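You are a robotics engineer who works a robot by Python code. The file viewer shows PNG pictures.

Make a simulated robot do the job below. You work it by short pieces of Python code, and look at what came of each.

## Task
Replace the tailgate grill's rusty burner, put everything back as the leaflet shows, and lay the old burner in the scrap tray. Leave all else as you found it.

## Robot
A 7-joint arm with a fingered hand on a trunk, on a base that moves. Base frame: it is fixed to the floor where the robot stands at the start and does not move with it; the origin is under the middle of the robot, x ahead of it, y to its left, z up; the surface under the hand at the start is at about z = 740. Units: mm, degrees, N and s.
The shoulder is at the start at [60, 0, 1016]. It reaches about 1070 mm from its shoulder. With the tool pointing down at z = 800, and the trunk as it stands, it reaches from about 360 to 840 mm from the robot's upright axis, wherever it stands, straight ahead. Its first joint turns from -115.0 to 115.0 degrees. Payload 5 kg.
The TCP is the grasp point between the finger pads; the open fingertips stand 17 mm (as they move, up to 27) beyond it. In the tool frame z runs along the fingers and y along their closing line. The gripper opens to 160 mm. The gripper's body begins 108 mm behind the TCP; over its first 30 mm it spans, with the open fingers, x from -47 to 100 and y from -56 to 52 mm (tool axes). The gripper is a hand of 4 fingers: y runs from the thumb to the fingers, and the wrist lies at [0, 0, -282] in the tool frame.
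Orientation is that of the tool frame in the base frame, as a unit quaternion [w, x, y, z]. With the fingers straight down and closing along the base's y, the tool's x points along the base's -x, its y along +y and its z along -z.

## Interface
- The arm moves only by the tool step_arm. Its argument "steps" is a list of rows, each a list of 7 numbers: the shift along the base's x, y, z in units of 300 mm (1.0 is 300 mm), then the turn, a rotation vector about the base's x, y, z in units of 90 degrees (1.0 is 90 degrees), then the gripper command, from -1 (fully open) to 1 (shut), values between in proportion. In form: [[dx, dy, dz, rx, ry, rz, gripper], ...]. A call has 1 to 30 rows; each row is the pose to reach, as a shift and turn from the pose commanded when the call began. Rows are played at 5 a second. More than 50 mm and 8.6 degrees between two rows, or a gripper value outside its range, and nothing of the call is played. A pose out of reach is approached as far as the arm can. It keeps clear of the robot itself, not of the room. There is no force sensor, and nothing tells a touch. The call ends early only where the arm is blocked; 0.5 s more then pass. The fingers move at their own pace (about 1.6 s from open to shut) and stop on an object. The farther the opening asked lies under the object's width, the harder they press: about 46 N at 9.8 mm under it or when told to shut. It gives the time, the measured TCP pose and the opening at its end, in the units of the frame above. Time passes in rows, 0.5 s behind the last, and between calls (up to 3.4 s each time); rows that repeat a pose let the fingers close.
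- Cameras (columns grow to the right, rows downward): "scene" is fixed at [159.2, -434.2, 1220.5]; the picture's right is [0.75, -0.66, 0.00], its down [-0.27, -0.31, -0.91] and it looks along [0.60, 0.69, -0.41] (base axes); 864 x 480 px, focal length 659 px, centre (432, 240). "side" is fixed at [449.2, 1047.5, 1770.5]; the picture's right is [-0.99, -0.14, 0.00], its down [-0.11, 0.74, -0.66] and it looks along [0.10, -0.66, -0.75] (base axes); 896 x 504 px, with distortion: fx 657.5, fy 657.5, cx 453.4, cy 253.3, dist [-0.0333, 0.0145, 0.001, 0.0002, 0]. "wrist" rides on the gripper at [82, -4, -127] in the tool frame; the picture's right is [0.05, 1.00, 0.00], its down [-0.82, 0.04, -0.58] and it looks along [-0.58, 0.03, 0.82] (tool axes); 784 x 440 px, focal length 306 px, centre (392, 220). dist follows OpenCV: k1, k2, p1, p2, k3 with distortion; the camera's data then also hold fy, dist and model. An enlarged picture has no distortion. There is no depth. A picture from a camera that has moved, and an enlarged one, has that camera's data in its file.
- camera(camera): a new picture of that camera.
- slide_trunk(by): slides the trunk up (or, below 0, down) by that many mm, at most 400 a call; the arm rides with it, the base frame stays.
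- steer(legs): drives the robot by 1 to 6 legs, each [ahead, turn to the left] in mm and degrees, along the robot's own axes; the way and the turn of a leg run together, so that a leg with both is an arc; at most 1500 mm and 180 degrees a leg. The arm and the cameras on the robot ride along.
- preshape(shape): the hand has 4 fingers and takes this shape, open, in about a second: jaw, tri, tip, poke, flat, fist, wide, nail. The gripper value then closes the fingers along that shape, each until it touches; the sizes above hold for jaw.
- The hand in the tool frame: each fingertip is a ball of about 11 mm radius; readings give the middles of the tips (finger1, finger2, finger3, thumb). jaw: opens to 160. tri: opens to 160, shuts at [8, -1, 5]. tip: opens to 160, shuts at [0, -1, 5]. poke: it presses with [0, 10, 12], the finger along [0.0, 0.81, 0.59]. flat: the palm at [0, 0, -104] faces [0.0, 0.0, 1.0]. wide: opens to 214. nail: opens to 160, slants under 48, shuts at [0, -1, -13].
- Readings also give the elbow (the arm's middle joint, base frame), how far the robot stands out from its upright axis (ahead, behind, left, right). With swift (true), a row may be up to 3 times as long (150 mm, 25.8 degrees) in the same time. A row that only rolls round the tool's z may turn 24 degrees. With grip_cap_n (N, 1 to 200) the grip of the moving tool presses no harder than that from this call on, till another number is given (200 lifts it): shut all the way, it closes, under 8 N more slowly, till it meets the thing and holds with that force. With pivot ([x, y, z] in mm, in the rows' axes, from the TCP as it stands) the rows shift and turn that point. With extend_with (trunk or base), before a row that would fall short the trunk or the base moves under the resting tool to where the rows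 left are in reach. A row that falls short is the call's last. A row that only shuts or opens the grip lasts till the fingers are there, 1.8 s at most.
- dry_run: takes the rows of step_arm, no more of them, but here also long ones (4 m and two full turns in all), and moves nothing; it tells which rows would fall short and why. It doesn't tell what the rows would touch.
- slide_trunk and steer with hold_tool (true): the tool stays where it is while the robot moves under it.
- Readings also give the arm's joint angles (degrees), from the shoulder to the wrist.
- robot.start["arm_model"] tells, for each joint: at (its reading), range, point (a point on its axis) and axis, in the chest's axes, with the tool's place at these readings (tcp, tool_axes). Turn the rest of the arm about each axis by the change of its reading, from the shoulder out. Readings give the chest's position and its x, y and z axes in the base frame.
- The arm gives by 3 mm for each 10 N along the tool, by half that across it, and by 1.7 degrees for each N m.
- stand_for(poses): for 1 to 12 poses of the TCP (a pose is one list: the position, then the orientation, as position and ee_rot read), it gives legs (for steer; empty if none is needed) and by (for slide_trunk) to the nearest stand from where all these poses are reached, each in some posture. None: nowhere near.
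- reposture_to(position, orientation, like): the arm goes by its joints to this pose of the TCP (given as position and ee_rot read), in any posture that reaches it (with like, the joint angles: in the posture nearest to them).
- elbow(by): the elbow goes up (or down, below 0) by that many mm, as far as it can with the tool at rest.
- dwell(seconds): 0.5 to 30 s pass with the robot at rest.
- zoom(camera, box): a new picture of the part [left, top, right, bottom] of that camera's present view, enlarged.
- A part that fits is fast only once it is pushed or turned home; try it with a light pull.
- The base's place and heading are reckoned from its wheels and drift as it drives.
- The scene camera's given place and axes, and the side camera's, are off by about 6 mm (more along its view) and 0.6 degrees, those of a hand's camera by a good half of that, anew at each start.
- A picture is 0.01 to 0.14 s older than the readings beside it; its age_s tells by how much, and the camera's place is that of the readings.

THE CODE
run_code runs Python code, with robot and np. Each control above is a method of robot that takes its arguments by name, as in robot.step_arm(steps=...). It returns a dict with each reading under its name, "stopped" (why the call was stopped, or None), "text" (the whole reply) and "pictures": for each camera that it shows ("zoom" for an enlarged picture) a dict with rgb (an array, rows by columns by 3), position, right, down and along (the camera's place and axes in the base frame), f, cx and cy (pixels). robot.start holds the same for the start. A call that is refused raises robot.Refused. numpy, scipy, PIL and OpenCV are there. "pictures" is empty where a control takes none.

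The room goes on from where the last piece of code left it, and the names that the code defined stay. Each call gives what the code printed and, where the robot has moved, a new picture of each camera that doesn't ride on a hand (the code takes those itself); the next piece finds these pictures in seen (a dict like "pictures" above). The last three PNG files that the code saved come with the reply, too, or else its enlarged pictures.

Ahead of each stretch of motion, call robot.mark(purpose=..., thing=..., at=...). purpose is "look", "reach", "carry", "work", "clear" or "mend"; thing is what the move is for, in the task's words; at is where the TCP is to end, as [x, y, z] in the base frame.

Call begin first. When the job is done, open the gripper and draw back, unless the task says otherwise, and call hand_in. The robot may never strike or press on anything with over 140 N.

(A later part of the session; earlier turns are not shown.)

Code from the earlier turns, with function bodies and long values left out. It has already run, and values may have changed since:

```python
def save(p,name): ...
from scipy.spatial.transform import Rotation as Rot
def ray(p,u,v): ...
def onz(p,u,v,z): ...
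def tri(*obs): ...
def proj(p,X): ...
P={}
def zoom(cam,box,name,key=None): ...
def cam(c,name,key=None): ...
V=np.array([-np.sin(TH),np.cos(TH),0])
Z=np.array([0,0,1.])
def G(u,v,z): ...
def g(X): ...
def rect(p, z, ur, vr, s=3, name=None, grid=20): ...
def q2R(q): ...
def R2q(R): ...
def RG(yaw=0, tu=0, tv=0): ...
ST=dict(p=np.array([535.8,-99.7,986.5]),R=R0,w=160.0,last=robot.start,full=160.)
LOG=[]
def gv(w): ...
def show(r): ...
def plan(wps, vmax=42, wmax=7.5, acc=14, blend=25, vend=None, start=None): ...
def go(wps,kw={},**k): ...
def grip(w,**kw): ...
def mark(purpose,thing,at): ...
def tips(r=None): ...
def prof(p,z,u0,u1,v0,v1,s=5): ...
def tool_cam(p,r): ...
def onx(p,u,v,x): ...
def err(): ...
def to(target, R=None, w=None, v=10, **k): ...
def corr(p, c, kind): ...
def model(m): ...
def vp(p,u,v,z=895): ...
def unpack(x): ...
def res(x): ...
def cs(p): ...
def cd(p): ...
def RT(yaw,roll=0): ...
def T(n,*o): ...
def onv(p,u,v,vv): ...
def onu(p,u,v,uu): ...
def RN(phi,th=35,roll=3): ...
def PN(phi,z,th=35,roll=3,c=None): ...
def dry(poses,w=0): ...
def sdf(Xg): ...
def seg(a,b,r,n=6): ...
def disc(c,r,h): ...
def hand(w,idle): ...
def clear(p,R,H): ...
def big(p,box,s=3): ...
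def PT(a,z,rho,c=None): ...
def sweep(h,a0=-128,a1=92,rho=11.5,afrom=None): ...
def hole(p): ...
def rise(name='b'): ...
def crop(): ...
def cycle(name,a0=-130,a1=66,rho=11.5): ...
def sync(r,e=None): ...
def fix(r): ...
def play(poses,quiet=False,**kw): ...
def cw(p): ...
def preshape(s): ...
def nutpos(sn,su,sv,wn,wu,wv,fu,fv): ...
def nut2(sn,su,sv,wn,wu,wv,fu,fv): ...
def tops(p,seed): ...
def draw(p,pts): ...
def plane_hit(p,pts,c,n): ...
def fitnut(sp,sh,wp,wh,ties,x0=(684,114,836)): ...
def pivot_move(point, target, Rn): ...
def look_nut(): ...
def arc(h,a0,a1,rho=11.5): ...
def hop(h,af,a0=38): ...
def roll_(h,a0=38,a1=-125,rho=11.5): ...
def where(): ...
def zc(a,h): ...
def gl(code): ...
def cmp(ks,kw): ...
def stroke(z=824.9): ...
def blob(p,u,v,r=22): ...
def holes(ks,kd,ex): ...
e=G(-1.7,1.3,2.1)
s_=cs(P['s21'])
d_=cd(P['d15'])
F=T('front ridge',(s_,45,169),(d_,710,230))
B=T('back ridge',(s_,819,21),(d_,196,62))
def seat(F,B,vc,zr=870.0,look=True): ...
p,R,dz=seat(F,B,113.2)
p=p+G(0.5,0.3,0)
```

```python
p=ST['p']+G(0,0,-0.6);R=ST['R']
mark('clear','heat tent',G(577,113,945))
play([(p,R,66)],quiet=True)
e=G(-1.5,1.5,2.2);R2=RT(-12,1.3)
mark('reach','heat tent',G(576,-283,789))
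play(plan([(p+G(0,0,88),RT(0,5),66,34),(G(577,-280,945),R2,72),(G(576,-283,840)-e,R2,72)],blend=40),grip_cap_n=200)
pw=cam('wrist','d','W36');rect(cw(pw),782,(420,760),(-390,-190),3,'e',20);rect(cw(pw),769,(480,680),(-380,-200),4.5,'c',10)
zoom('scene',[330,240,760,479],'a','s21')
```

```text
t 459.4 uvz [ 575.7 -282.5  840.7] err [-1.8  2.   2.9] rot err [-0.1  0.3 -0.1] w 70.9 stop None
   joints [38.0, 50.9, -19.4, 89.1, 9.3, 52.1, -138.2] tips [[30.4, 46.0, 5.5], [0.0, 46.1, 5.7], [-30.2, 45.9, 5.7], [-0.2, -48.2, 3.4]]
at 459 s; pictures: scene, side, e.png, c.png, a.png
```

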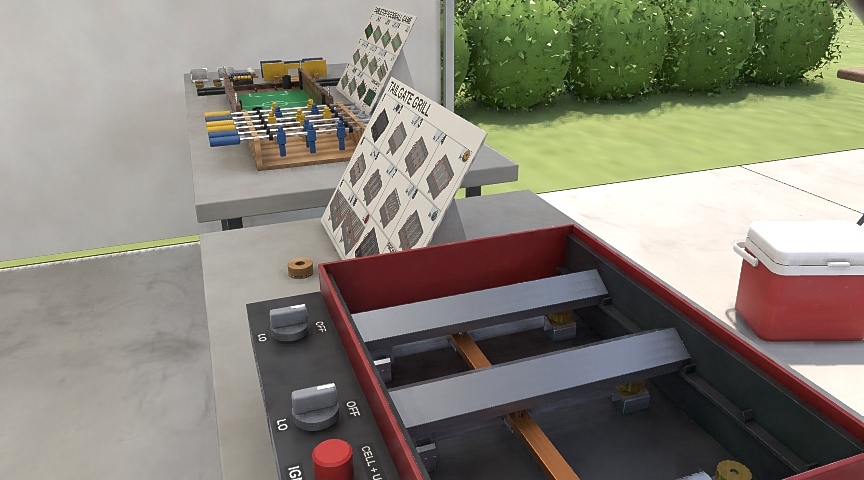

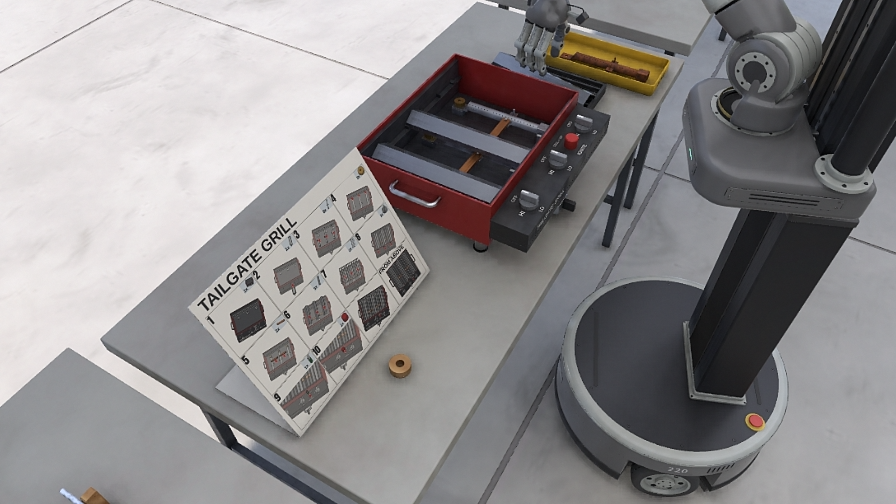

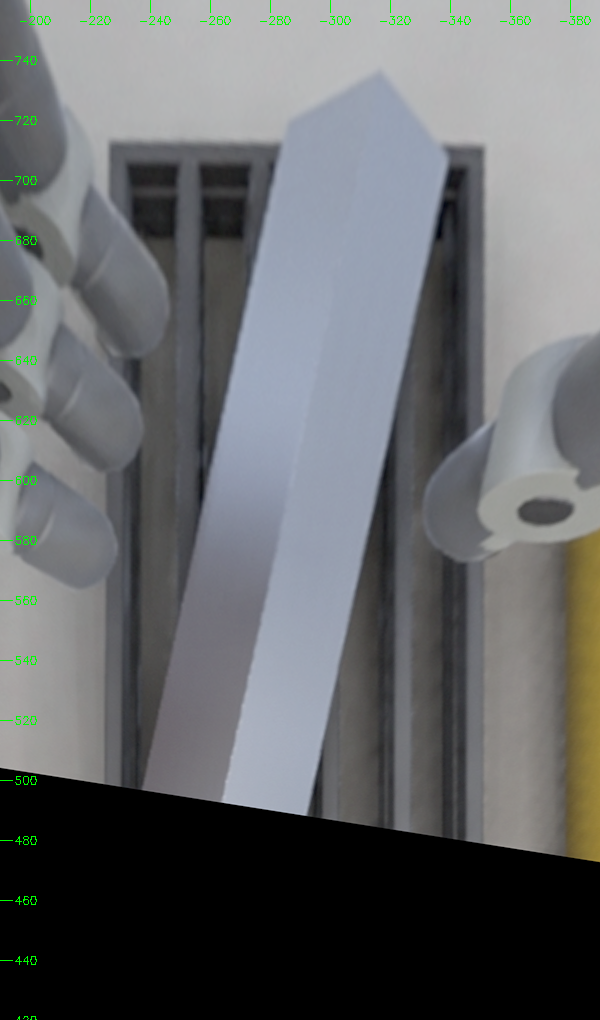

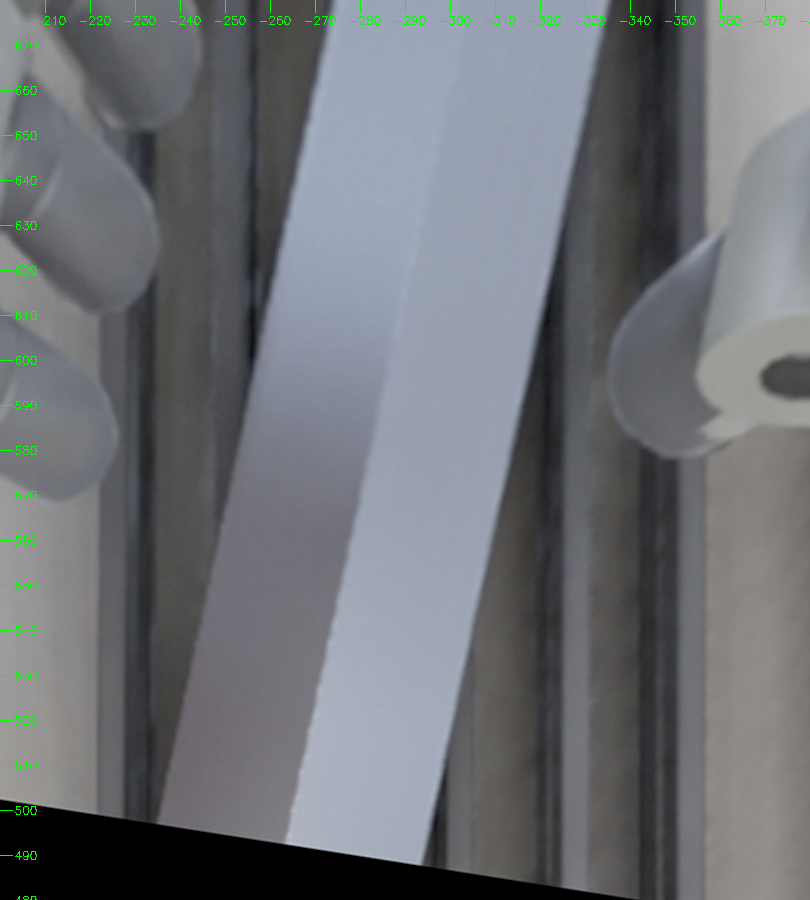

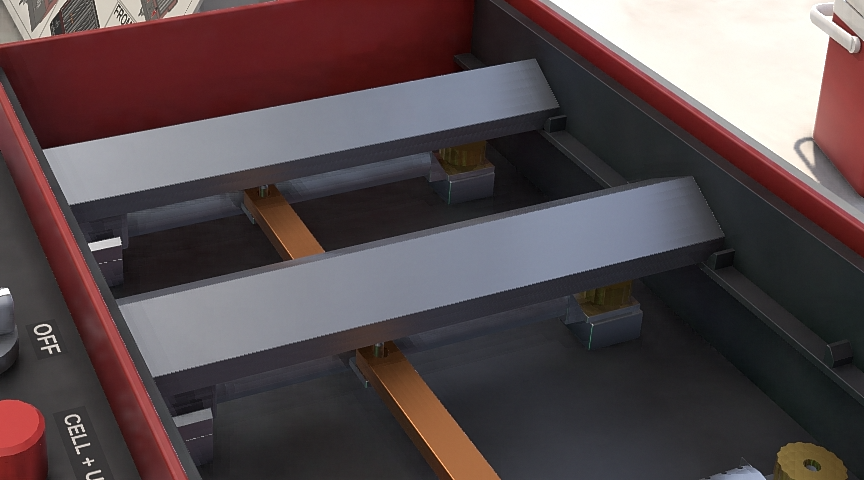

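```python
e=err();R=RT(-12.2,1.3);c_=G(570.7,-281.3,789.8)
mark('reach','heat tent',c_+G(0,43,0))
play(plan([(c_+Z*12-e,R,64,16),(c_-e,R,64,7)],vmax=16),quiet=True);print(g(err()),tips())
mark('work','heat tent',c_+G(0,44,0))
play(plan([(c_+G(0,44,0)-e,R,62,9)],vmax=9,acc=5));print(tips())
pw=cam('wrist','d','W36');rect(cw(pw),782,(480,760),(-340,-160),3.5,'e',20);rect(cw(pw),769,(480,680),(-360,-180),4.5,'c',10)
```

```text
[-1.   1.4  2.4] [[ 551.4 -234.6  784.2]
 [ 580.  -240.6  784.2]
 [ 609.9 -246.2  783.5]
 [ 562.2 -324.4  783.5]]
t 462.4 uvz [ 569.7 -236.9  789.7] err [-2.8  2.4  2.8] rot err [-0.1  0.3  0.1] w 62.8 stop None
   joints [35.0, 53.3, -17.6, 93.8, 14.1, 43.6, -134.8] tips [[29.5, 42.0, 6.0], [0.3, 42.1, 5.9], [-30.1, 42.9, 6.5], [0.2, -43.5, 4.9]]
[[ 549.6 -189.6  784.6]
 [ 578.2 -195.6  784.6]
 [ 608.1 -201.1  783.9]
 [ 560.4 -279.3  783.9]]
at 462 s; pictures: scene, side, d.png, e.png, c.png
```

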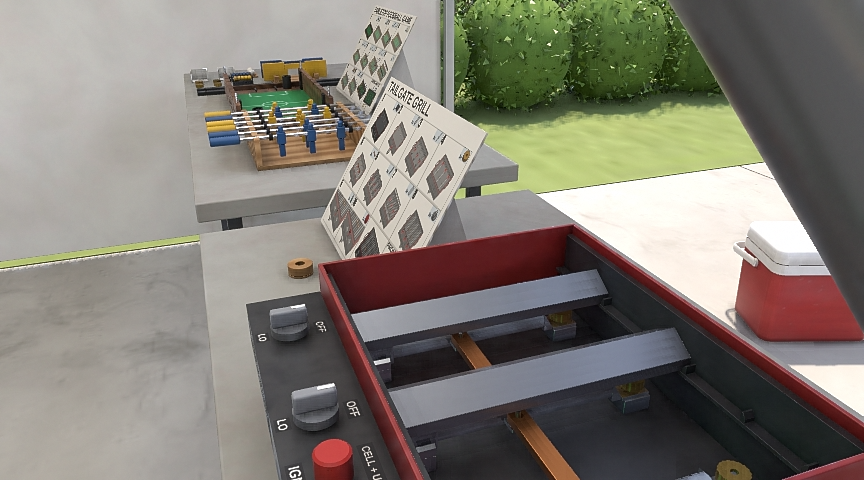

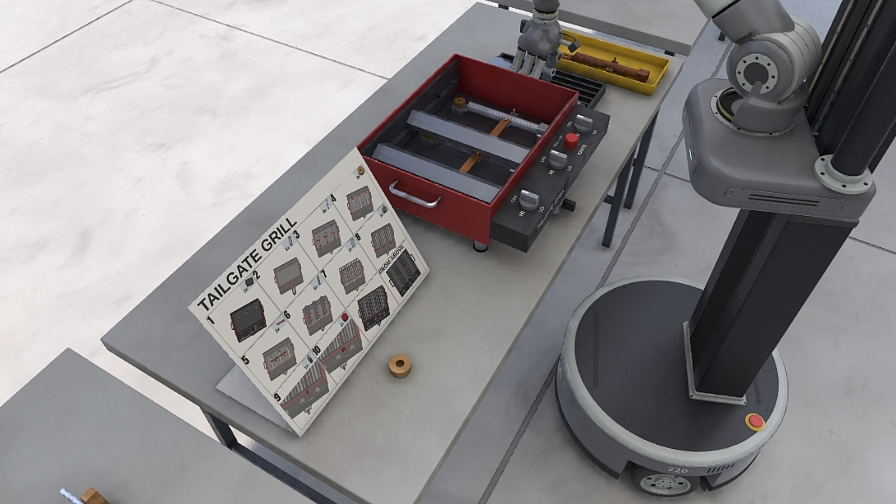

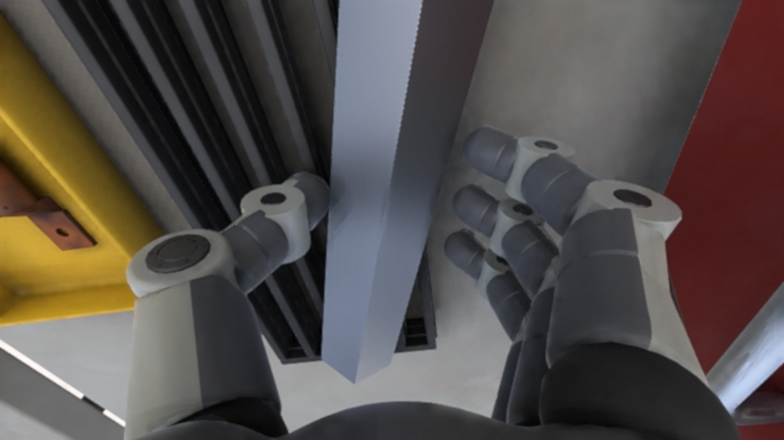

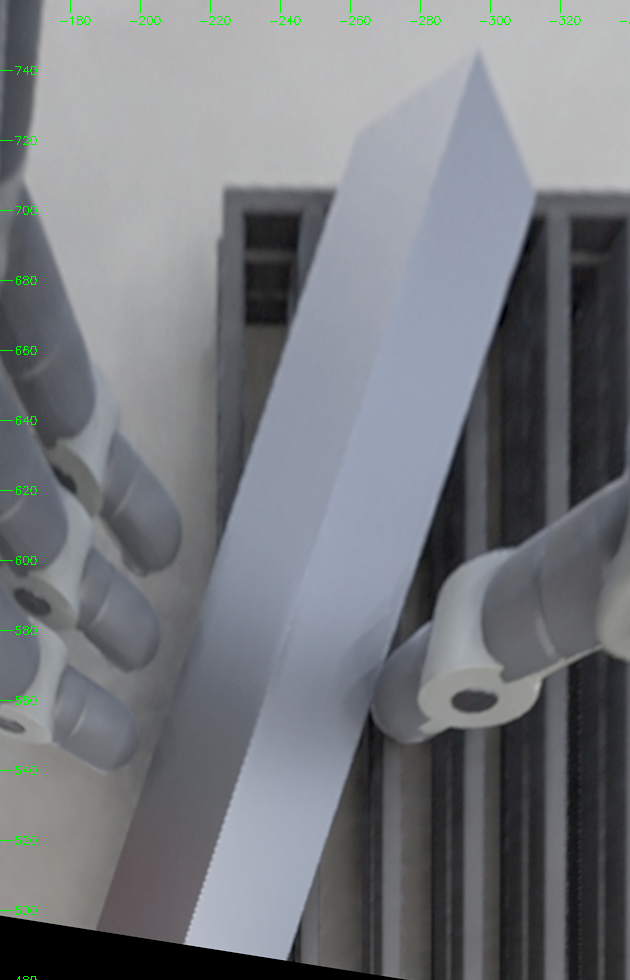

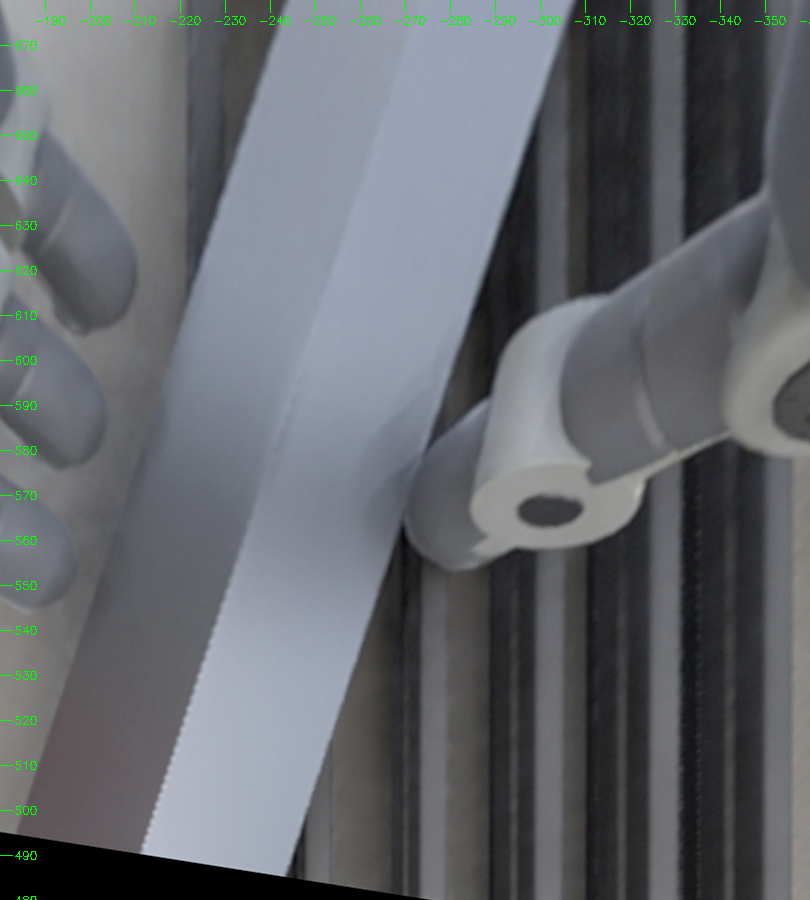

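```python
e=G(-2.3,1.8,2.7);R=RT(-18.2,0.5);c_=G(575.3,-241,783.8)
mark('reach','heat tent',c_)
play([(c_+G(-2,1.5,6.5)-e,RT(-15,1),66),(c_+Z*6-e,R,67),(c_+Z*2.5-e,R,67),(c_-e,R,67)]);print(tips())
grip(44,grip_cap_n=22);print(tips());zoom('wrist',[290,120,490,260],'a')
mark('carry','heat tent',G(579,-25,858))
p=ST['p'].copy();play([(p+G(0,0,d),R,44) for d in (4,9,16,25,32,35)])
cam('wrist','d','W34');zoom('wrist',[290,120,490,260],'b')
```

```text
t 463.6 uvz [ 576.3 -241.5  785.1] err [-1.3  1.3  4. ] rot err [-0.   0.4 -0.2] w 66.3 stop None
   joints [33.6, 54.8, -19.5, 92.2, 15.2, 44.3, -129.0] tips [[30.1, 43.7, 5.5], [-0.1, 44.0, 5.5], [-29.3, 44.2, 6.4], [0.0, -46.0, 4.2]]
[[ 561.5 -190.5  780.1]
 [ 590.3 -199.7  779.9]
 [ 618.  -208.7  778.8]
 [ 561.8 -285.1  780.6]]
t 464.6 uvz [ 575.4 -243.4  785.7] err [-2.2 -0.6  4.6] rot err [-0.1  0.5 -0. ] w 52.4 stop None
   joints [33.5, 54.8, -19.6, 92.2, 15.1, 44.2, -129.0] tips [[29.8, 36.0, 6.3], [-0.4, 35.8, 5.9], [-30.0, 36.0, 6.1], [-0.2, -39.2, 3.1]]
[[ 558.4 -199.8  779.8]
 [ 587.  -209.4  779.9]
 [ 615.2 -218.5  779.5]
 [ 563.4 -280.6  782.5]]
t 466.3 uvz [ 574.9 -241.   818.9] err [-2.7  1.8  2.8] rot err [-0.   0.4 -0. ] w 52.2 stop None
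   joints [32.9, 51.1, -20.4, 93.4, 12.9, 47.2, -128.9] tips [[29.8, 36.0, 6.3], [-0.4, 35.8, 5.9], [-30.0, 36.0, 6.1], [0.4, -37.9, 3.4]]
at 466 s; pictures: scene, side, a.png, d.png, b.png
```

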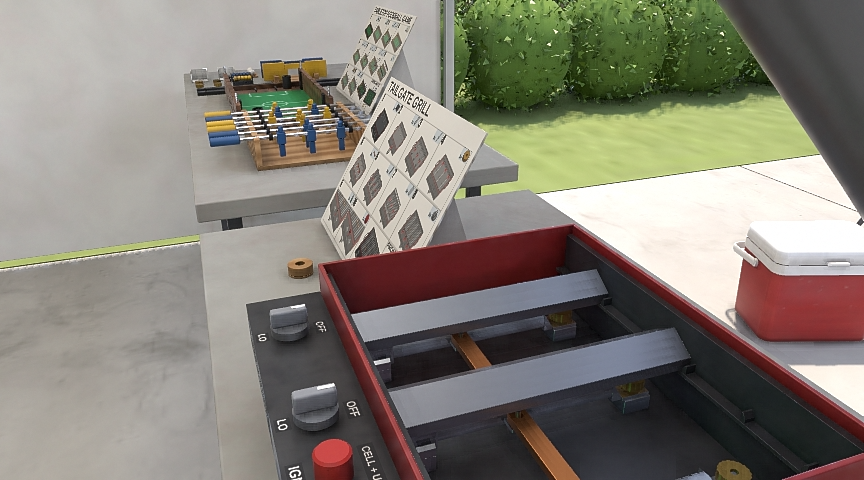

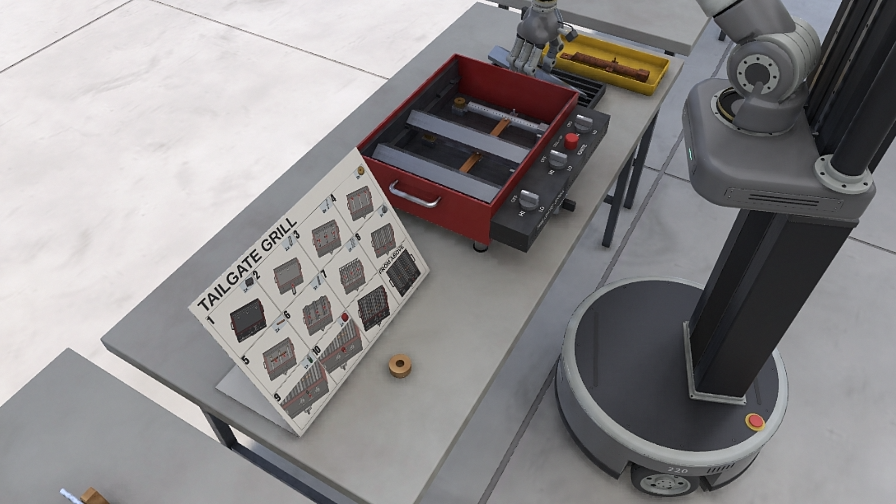

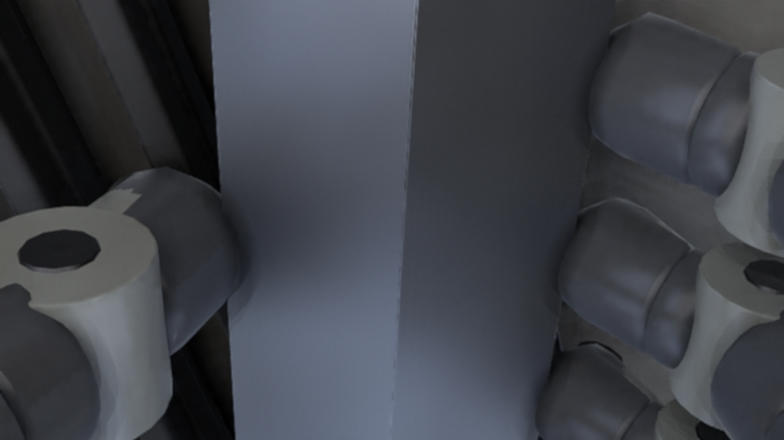

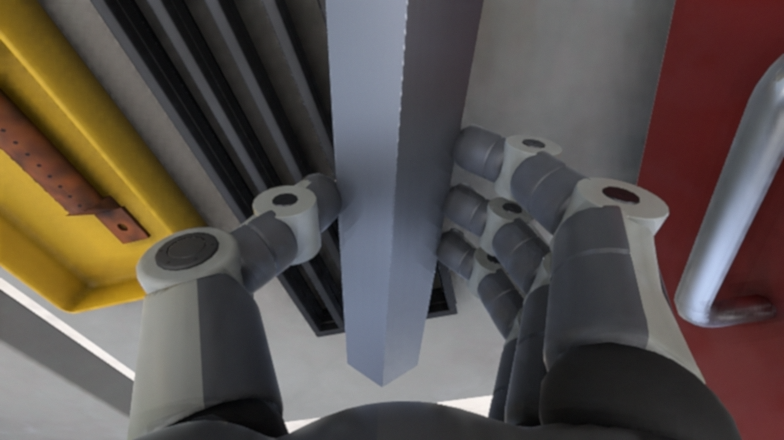

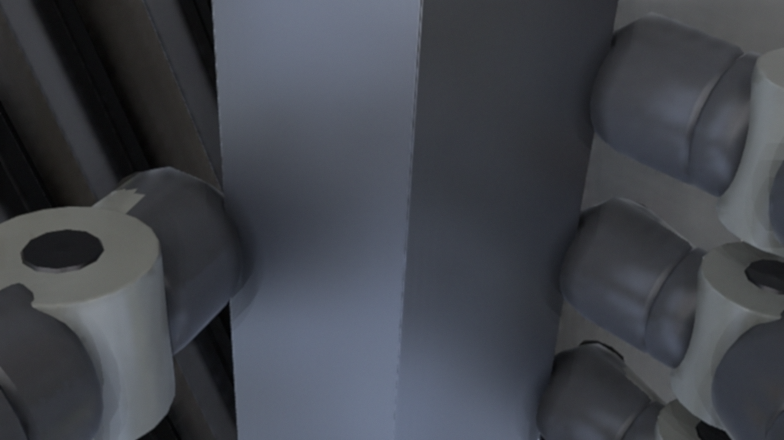

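```python
e=G(-1.7,1.3,2.3);R=RT(0,-1.5)
play(plan([(G(577,-240,940),RT(-16,0.5),44,24),(G(578,-26,940)-e,R,44,32),(G(578,-25,914)-e,R,44,14)],vmax=32,wmax=7,acc=7,blend=22))
zoom('scene',[410,320,864,480],'a','s21');zoom('side',[425,45,595,165],'b','d15');cam('wrist','d','W32')
```

```text
t 470.0 uvz [579.3 -25.7 914.7] err [-0.4  0.6  3. ] rot err [-0.1  0.4 -0.1] w 52.2 stop None
   joints [7.9, 34.9, -21.8, 106.4, 3.3, 48.9, -119.9] tips [[29.8, 36.0, 6.3], [-0.4, 35.8, 5.9], [-30.0, 36.0, 6.1], [0.4, -37.9, 3.4]]
at 470 s; pictures: scene, side, a.png, b.png, d.png
```

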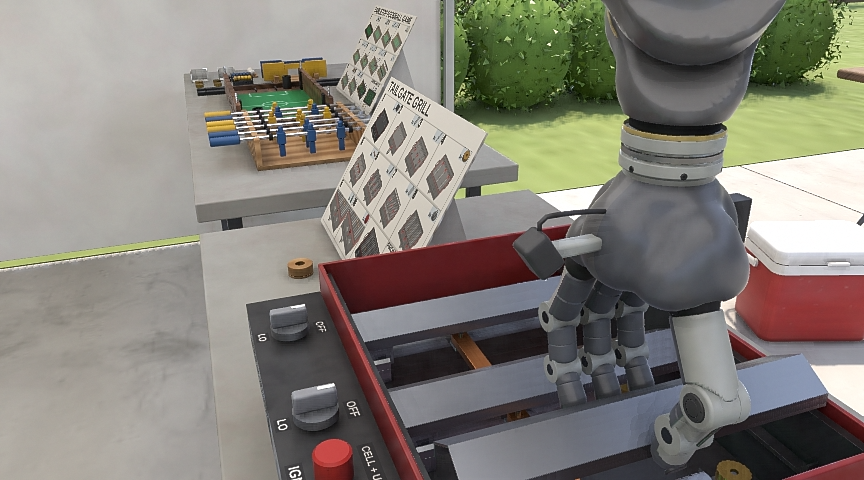

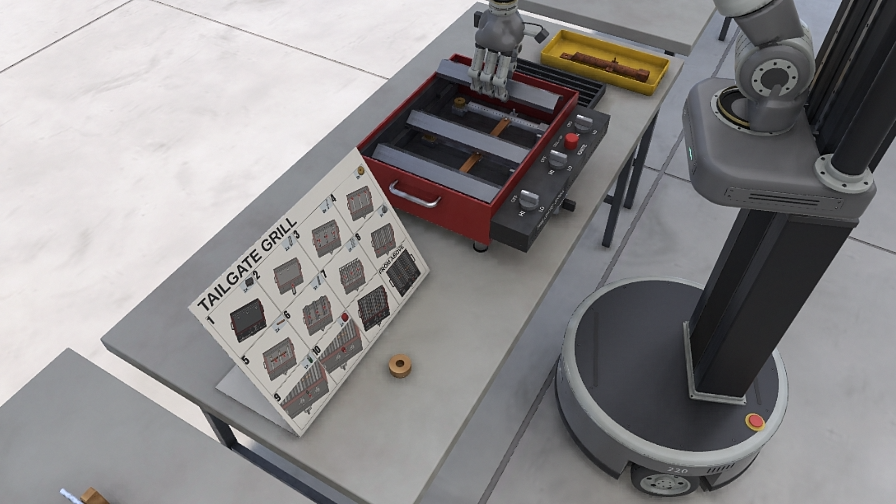

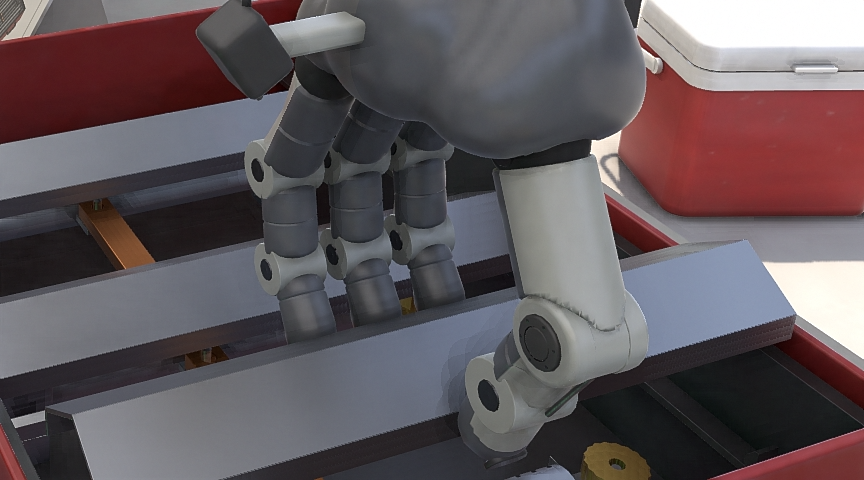

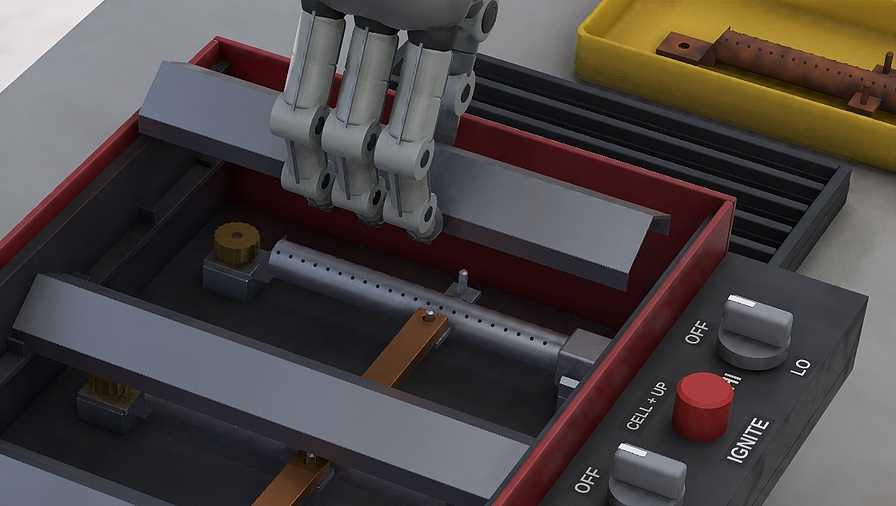

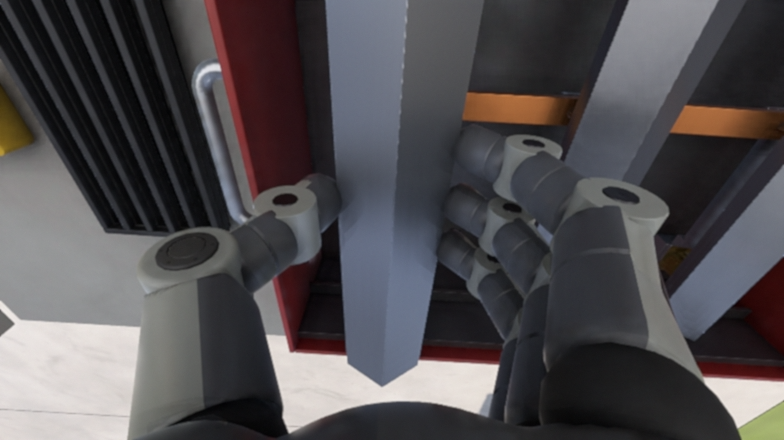

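```python
s_=cs(P['s21']);d_=cd(P['d15'])
F=T('front ridge',(s_,72,415),(d_,652,215));B=T('back ridge',(s_,747,240),(d_,163,61))
T('front left shoulder',(s_,46,407),(d_,628,274))
p,R,dz=seat(F,B,-26.3);print(g(p),dz)
```

```text
front ridge [434.8 -23.4 924.6] [0.4, 0.4]
back ridge [729.6 -23.5 925.1] [0.2, 0.2]
front left shoulder [434.6   3.8 905.3] [0.4, 0.4]
centre [582.2 -23.4 924.9] yaw -0.027877834769634548 pitch 0.10673268370715486
[576.7 -29.2 911.7] -55.665262339126954
at 470 s; pictures: none, as the robot has not moved
```

```python
p=p+G(0.5,1.2,0);dz+=0.8
play([(p+Z*-1,R,44)]+plan([(p+Z*(dz+10),R,44,12),(p+Z*dz,R,44,5)],start=(p+Z*-1,R,44),vmax=12,blend=2))
zoom('scene',[560,320,864,480],'a','s21');zoom('side',[425,55,595,175],'b','d15');cam('wrist','d','W32')
print(proj(cs(P['s21']),[G(726.6,-26.3,870)]),proj(cd(P['d15']),[G(431.8,-26.3,870),G(726.6,-26.3,870)]))
```

```text
t 471.7 uvz [574.9 -27.4 860.2] err [-2.3  0.6  3.4] rot err [-0.1  0.3 -0.1] w 52.2 stop None
   joints [10.4, 40.1, -18.8, 107.1, 7.3, 41.7, -119.5] tips [[29.8, 36.0, 6.3], [-0.4, 35.8, 5.9], [-30.0, 36.0, 6.1], [0.4, -37.9, 3.4]]
[[645.3 293.4]] [[647.8 258.3]
 [171.1 103.3]]
at 472 s; pictures: scene, side, a.png, b.png, d.png
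```

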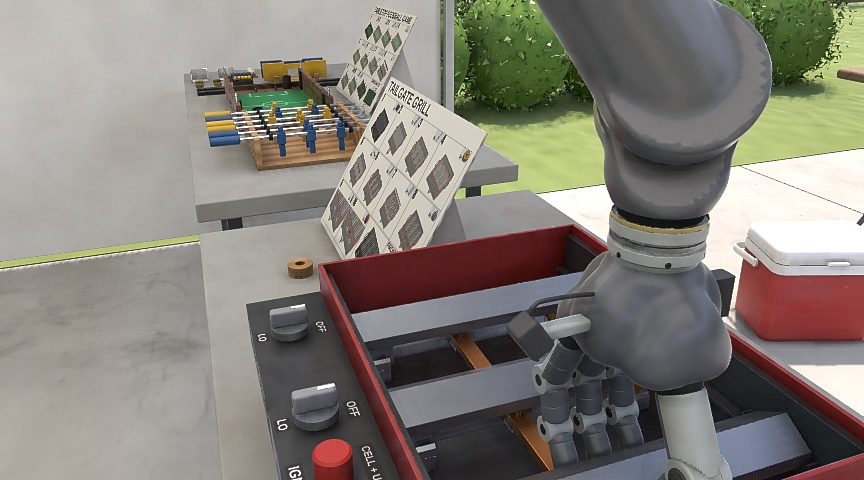

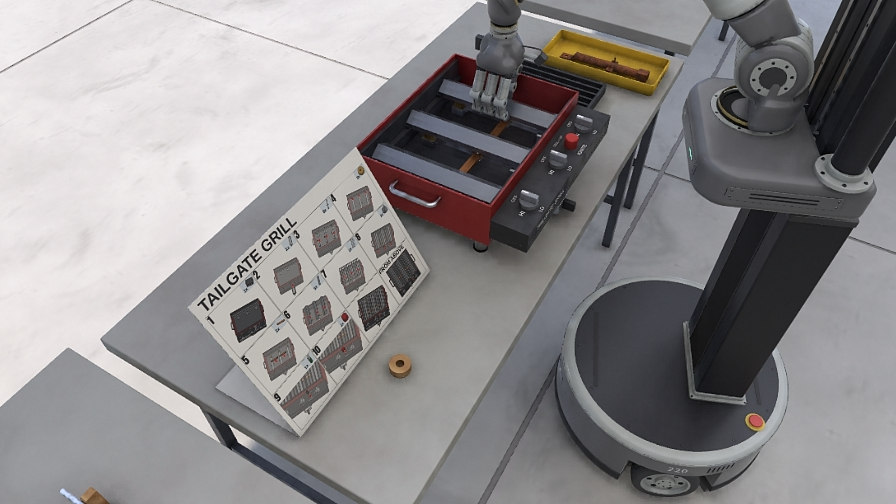

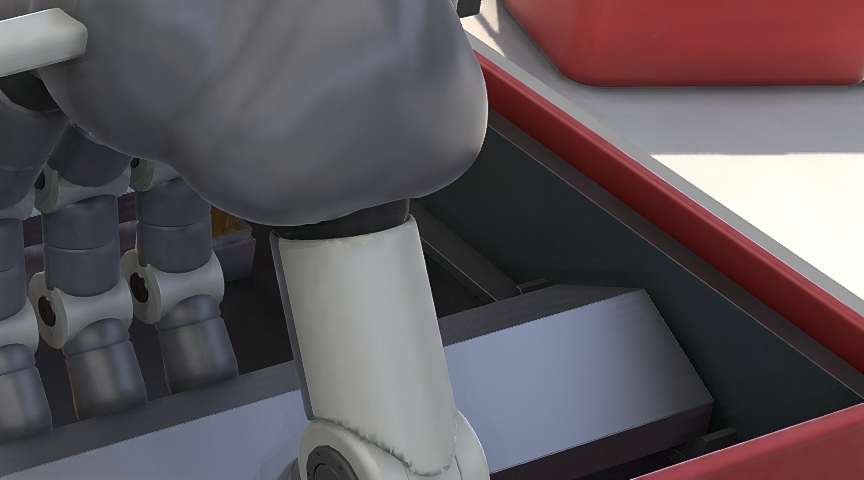

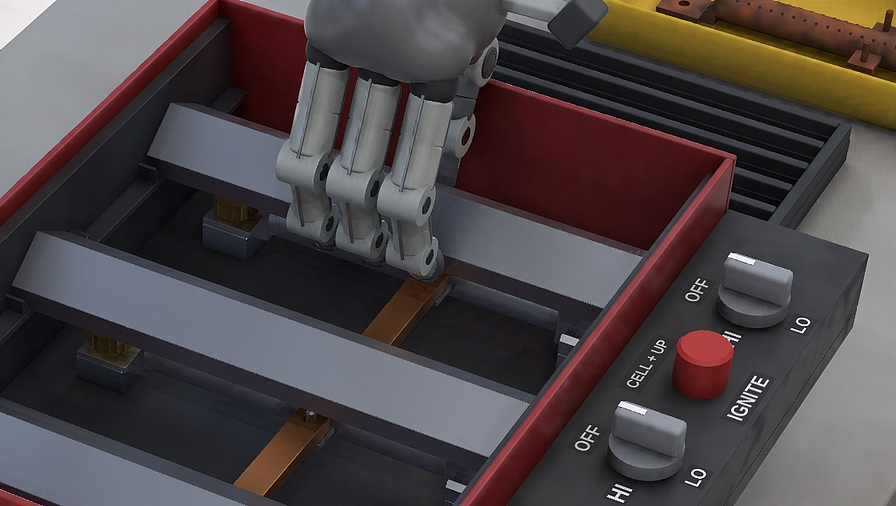

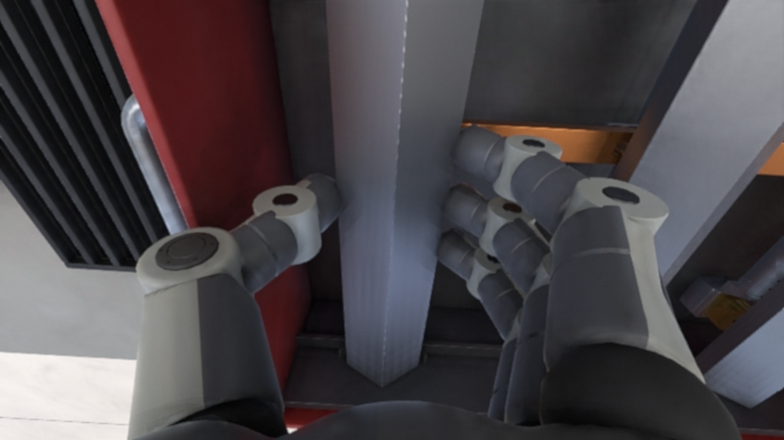

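```python
for r in LOG:
    x=g(r['position'])
    if r['t']<75 and ((abs(x[2]-893)<6) or (x[1]<-280 and x[2]<775)):
        e_=(q2R(r['ee_rot'])).apply([0,1,0])[2]
        print(r['t'],x.round(1),'roll',np.degrees(e_).round(1),'w',r['gripper_width'],r['fingertips'][1],r['fingertips'][3])
p=ST['p']+G(0,0.5,-0.8);R=ST['R']
mark('clear','heat tent',G(577,-25,945))
play([(p,R,61)],quiet=True)
e=G(-1.7,1.5,2.7);R2=RG(0,1)
mark('reach','grate',G(576,-288.5,766))
play(plan([(p+G(0,2,88),RT(0,-1),61,30),(G(577,-280,945),R2,61),(G(576,-288.5,835)-e,R2,61)],blend=40),grip_cap_n=200)
preshape('nail')
pw=cam('wrist','d','W37');rect(cw(pw),769,(480,760),(-380,-200),3.5,'e',10)
pd_=zoom('side',[500,45,630,120],'b','d18')
zoom('scene',[330,240,864,480],'a','s21')
```

```text
9.8 [578.9 112.3 892.7] roll 1.7 w 30.0 [-0.3, 24.3, -12.0] [0.4, -28.2, -15.5]
10.9 [579.  111.9 892.8] roll 1.7 w 22.4 [0.5, 23.1, -11.0] [0.4, -24.4, -14.3]
19.8 [ 579.1 -291.2  750.2] roll 2.2 w 17.2 [0.4, 21.5, -9.0] [-0.4, -24.9, -13.1]
21.3 [ 579.1 -290.6  749.7] roll 1.9 w 33.7 [0.4, 27.2, -12.0] [0.3, -29.3, -13.6]
26.0 [579.4 -28.6 894.6] roll 1.4 w 34.2 [0.4, 27.2, -12.0] [0.0, -27.9, -15.7]
26.9 [579.6 -29.  894.4] roll 1.5 w 25.3 [0.0, 23.9, -11.2] [0.0, -25.5, -14.8]
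33.4 [ 578.6 -290.3  758.9] roll 1.9 w 17.0 [0.6, 23.3, -8.8] [0.6, -23.9, -12.2]
34.6 [ 579.1 -290.3  758.9] roll 1.9 w 29.9 [-0.4, 27.6, -10.4] [-0.1, -28.5, -13.0]
40.1 [578.9 251.1 893.1] roll 1.0 w 29.0 [0.0, 25.0, -12.1] [-0.1, -26.1, -15.6]
41.2 [578.9 250.9 893.5] roll 0.7 w 22.7 [0.2, 23.8, -11.2] [-0.4, -23.7, -13.9]
48.3 [ 579.9 -290.8  769. ] roll 0.7 w 18.4 [0.1, 23.0, -9.8] [0.6, -25.7, -13.1]
49.6 [ 580.1 -290.7  768.8] roll 1.2 w 30.3 [-0.2, 26.5, -12.7] [-0.1, -27.7, -13.8]
t 475.9 uvz [ 576.9 -288.7  834.4] err [-0.8  1.3  2.1] rot err [ 0.2  0.5 -0. ] w 60.8 stop None
   joints [39.3, 52.0, -18.1, 87.4, 7.4, 52.6, -149.3] tips [[30.1, 39.8, 5.5], [-0.4, 39.7, 6.4], [-30.5, 39.9, 6.5], [0.0, -42.8, 3.6]]
at 477 s; pictures: scene, side, e.png, b.png, a.png
```

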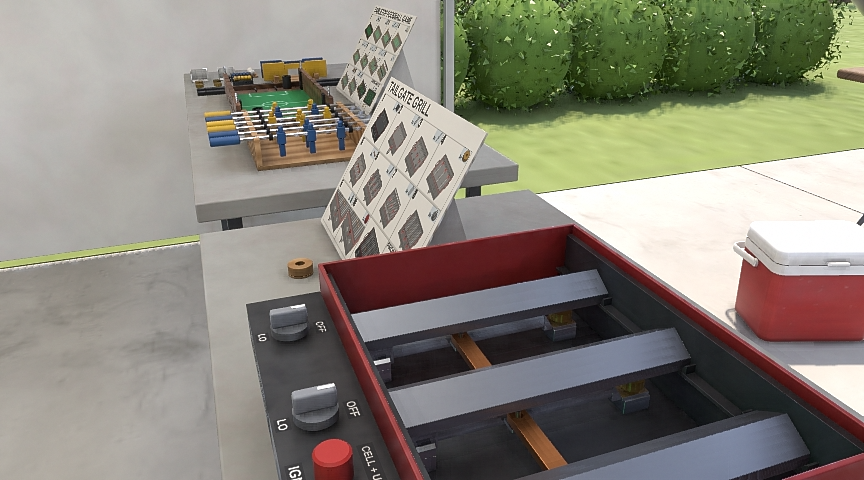

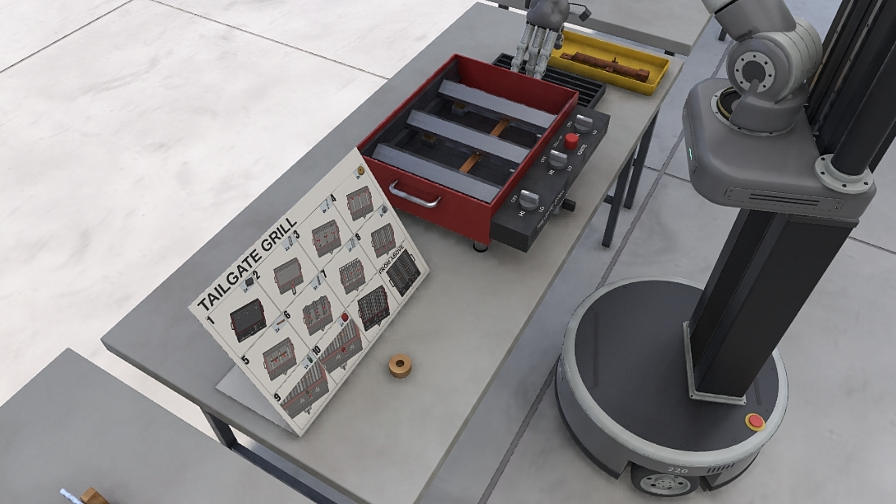

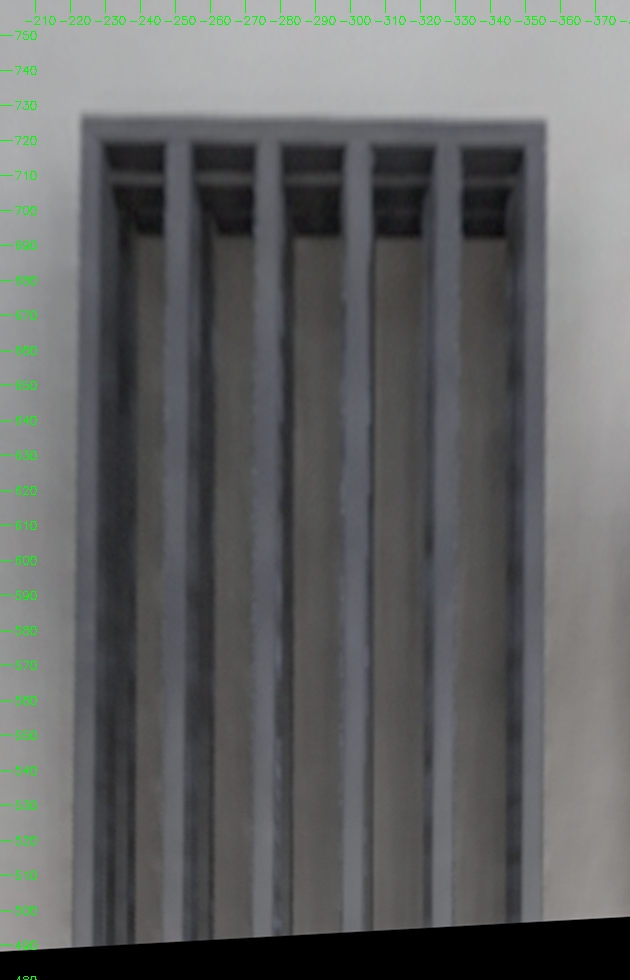

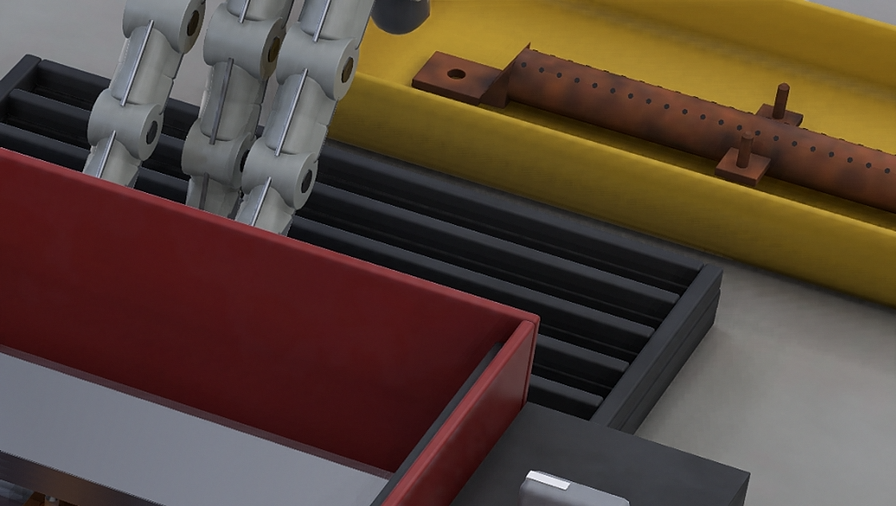

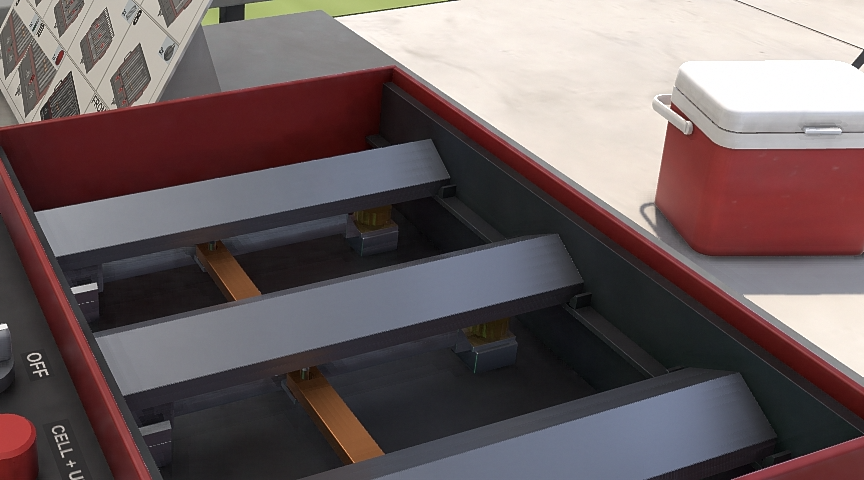

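```python
d_=cd(P['d18']);print(g(onz(d_,722,269,769.5)),g(onz(d_,30,54,769.5)),g(onz(d_,539,315,896)))
e=err();R=RG(-0.3,1);tg=G(578.3,-288.2,766.5)
pl=plan([(tg+Z*24-e,R,29,6)],vmax=6);play([(p,R_,29) for p,R_,w in pl],quiet=True)
print(ST['last']['gripper_width'],ST['last']['fingertips'])
if ST['last']['gripper_width']>32: grip(29)
pw=zoom('wrist',[290,120,490,260],'d','W38');rect(cw(pw),767,(540,660),(-340,-240),8,'e',10)
```

```text
[ 419.7 -345.   769.5] [ 727.7 -350.1  769.5] [ 415.6 -100.5  896. ]
43.7 [[30.6, 119.5, -11.0], [-0.6, 25.9, -12.0], [-30.2, 124.0, -14.0], [-0.1, -35.6, -11.4]]
t 479.3 uvz [ 576.7 -285.9  788.2] err [-2.5  3.4  1.3] rot err [0.2 0.5 0. ] w 31.6 stop None
   joints [40.4, 56.5, -16.3, 86.5, 9.5, 48.0, -147.9] tips [[29.7, 121.1, -12.6], [0.4, 25.3, -12.1], [-30.2, 124.0, -14.0], [0.3, -29.3, -12.6]]
at 479 s; pictures: scene, side, d.png, e.png
```

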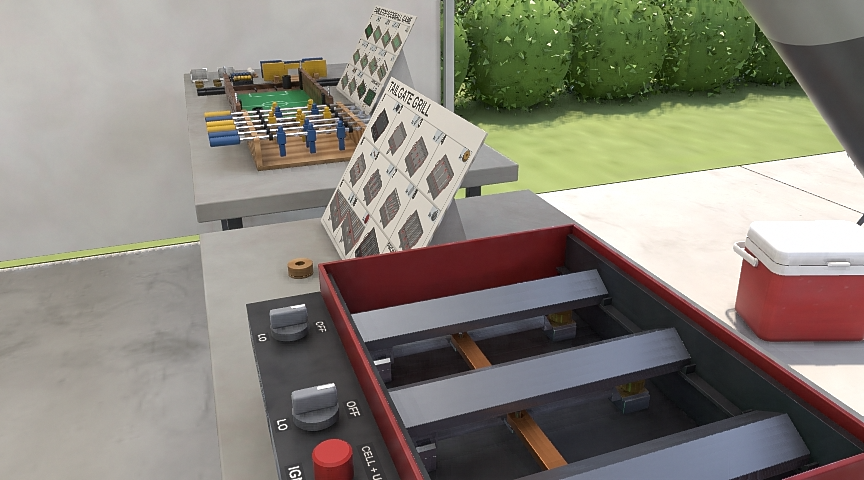

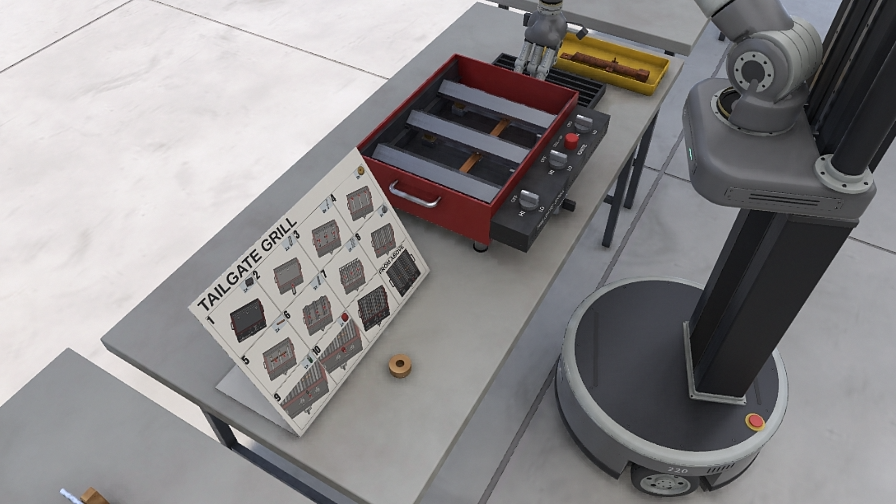

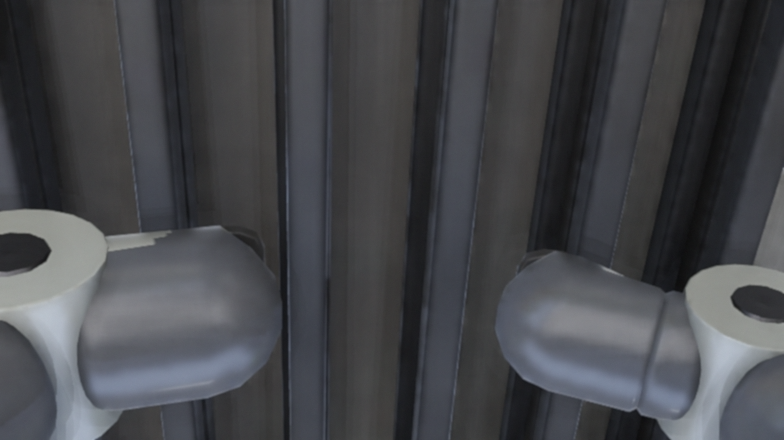

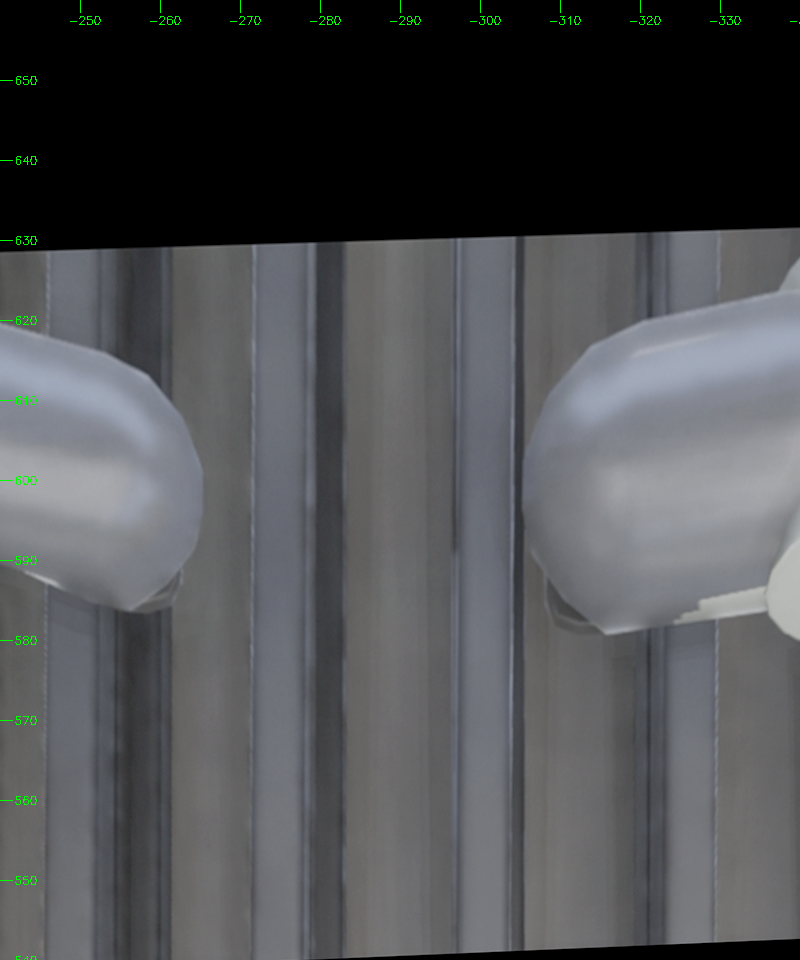

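```python
p=ST['p']+G(1.2,-0.6,-24);R=ST['R']
play([(p+Z*d,R,29) for d in (16,8,3,0)]);print(tips())
r=grip(12,grip_cap_n=200);print(tips());zoom('wrist',[290,120,490,260],'c')
mark('carry','grate',G(579,252,893))
play([(p+Z*d,R,12) for d in (5,11,18,22)]);cam('wrist','d','W39');zoom('side',[490,35,630,120],'b','d18')
```

```text
t 480.5 uvz [ 578.2 -287.8  767.6] err [-2.1  2.1  4.7] rot err [ 0.1  0.4 -0.2] w 30.5 stop None
   joints [41.0, 59.0, -15.5, 85.3, 10.1, 46.2, -147.4] tips [[29.4, 125.4, -14.6], [0.4, 25.3, -12.1], [-30.2, 124.0, -14.0], [0.7, -27.5, -14.2]]
[[ 550.1 -162.4  784.8]
 [ 578.2 -262.7  780.2]
 [ 609.6 -164.4  783.7]
 [ 577.4 -315.6  781.3]]
t 481.6 uvz [ 578.2 -287.9  767.9] err [-2.2  2.   5. ] rot err [-0.   0.4 -0.1] w 20.6 stop None
   joints [40.9, 58.9, -15.6, 85.4, 10.1, 46.1, -147.3] tips [[30.3, 113.6, -6.3], [0.2, 21.6, -10.8], [-30.0, 110.6, -3.8], [0.2, -26.1, -14.3]]
[[ 548.7 -174.3  776.3]
 [ 578.2 -266.5  779.1]
 [ 609.  -177.6  773.4]
 [ 577.9 -314.3  781.8]]
t 482.9 uvz [ 579.6 -286.9  785.9] err [-0.7  3.   1. ] rot err [ 0.2  0.5 -0.2] w 17.3 stop None
   joints [40.2, 57.0, -16.7, 86.1, 10.1, 48.1, -148.4] tips [[30.8, 97.2, 3.9], [0.6, 21.3, -10.0], [-29.9, 95.9, 4.4], [0.1, -26.6, -11.7]]
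at 483 s; pictures: scene, side, c.png, d.png, b.png
```

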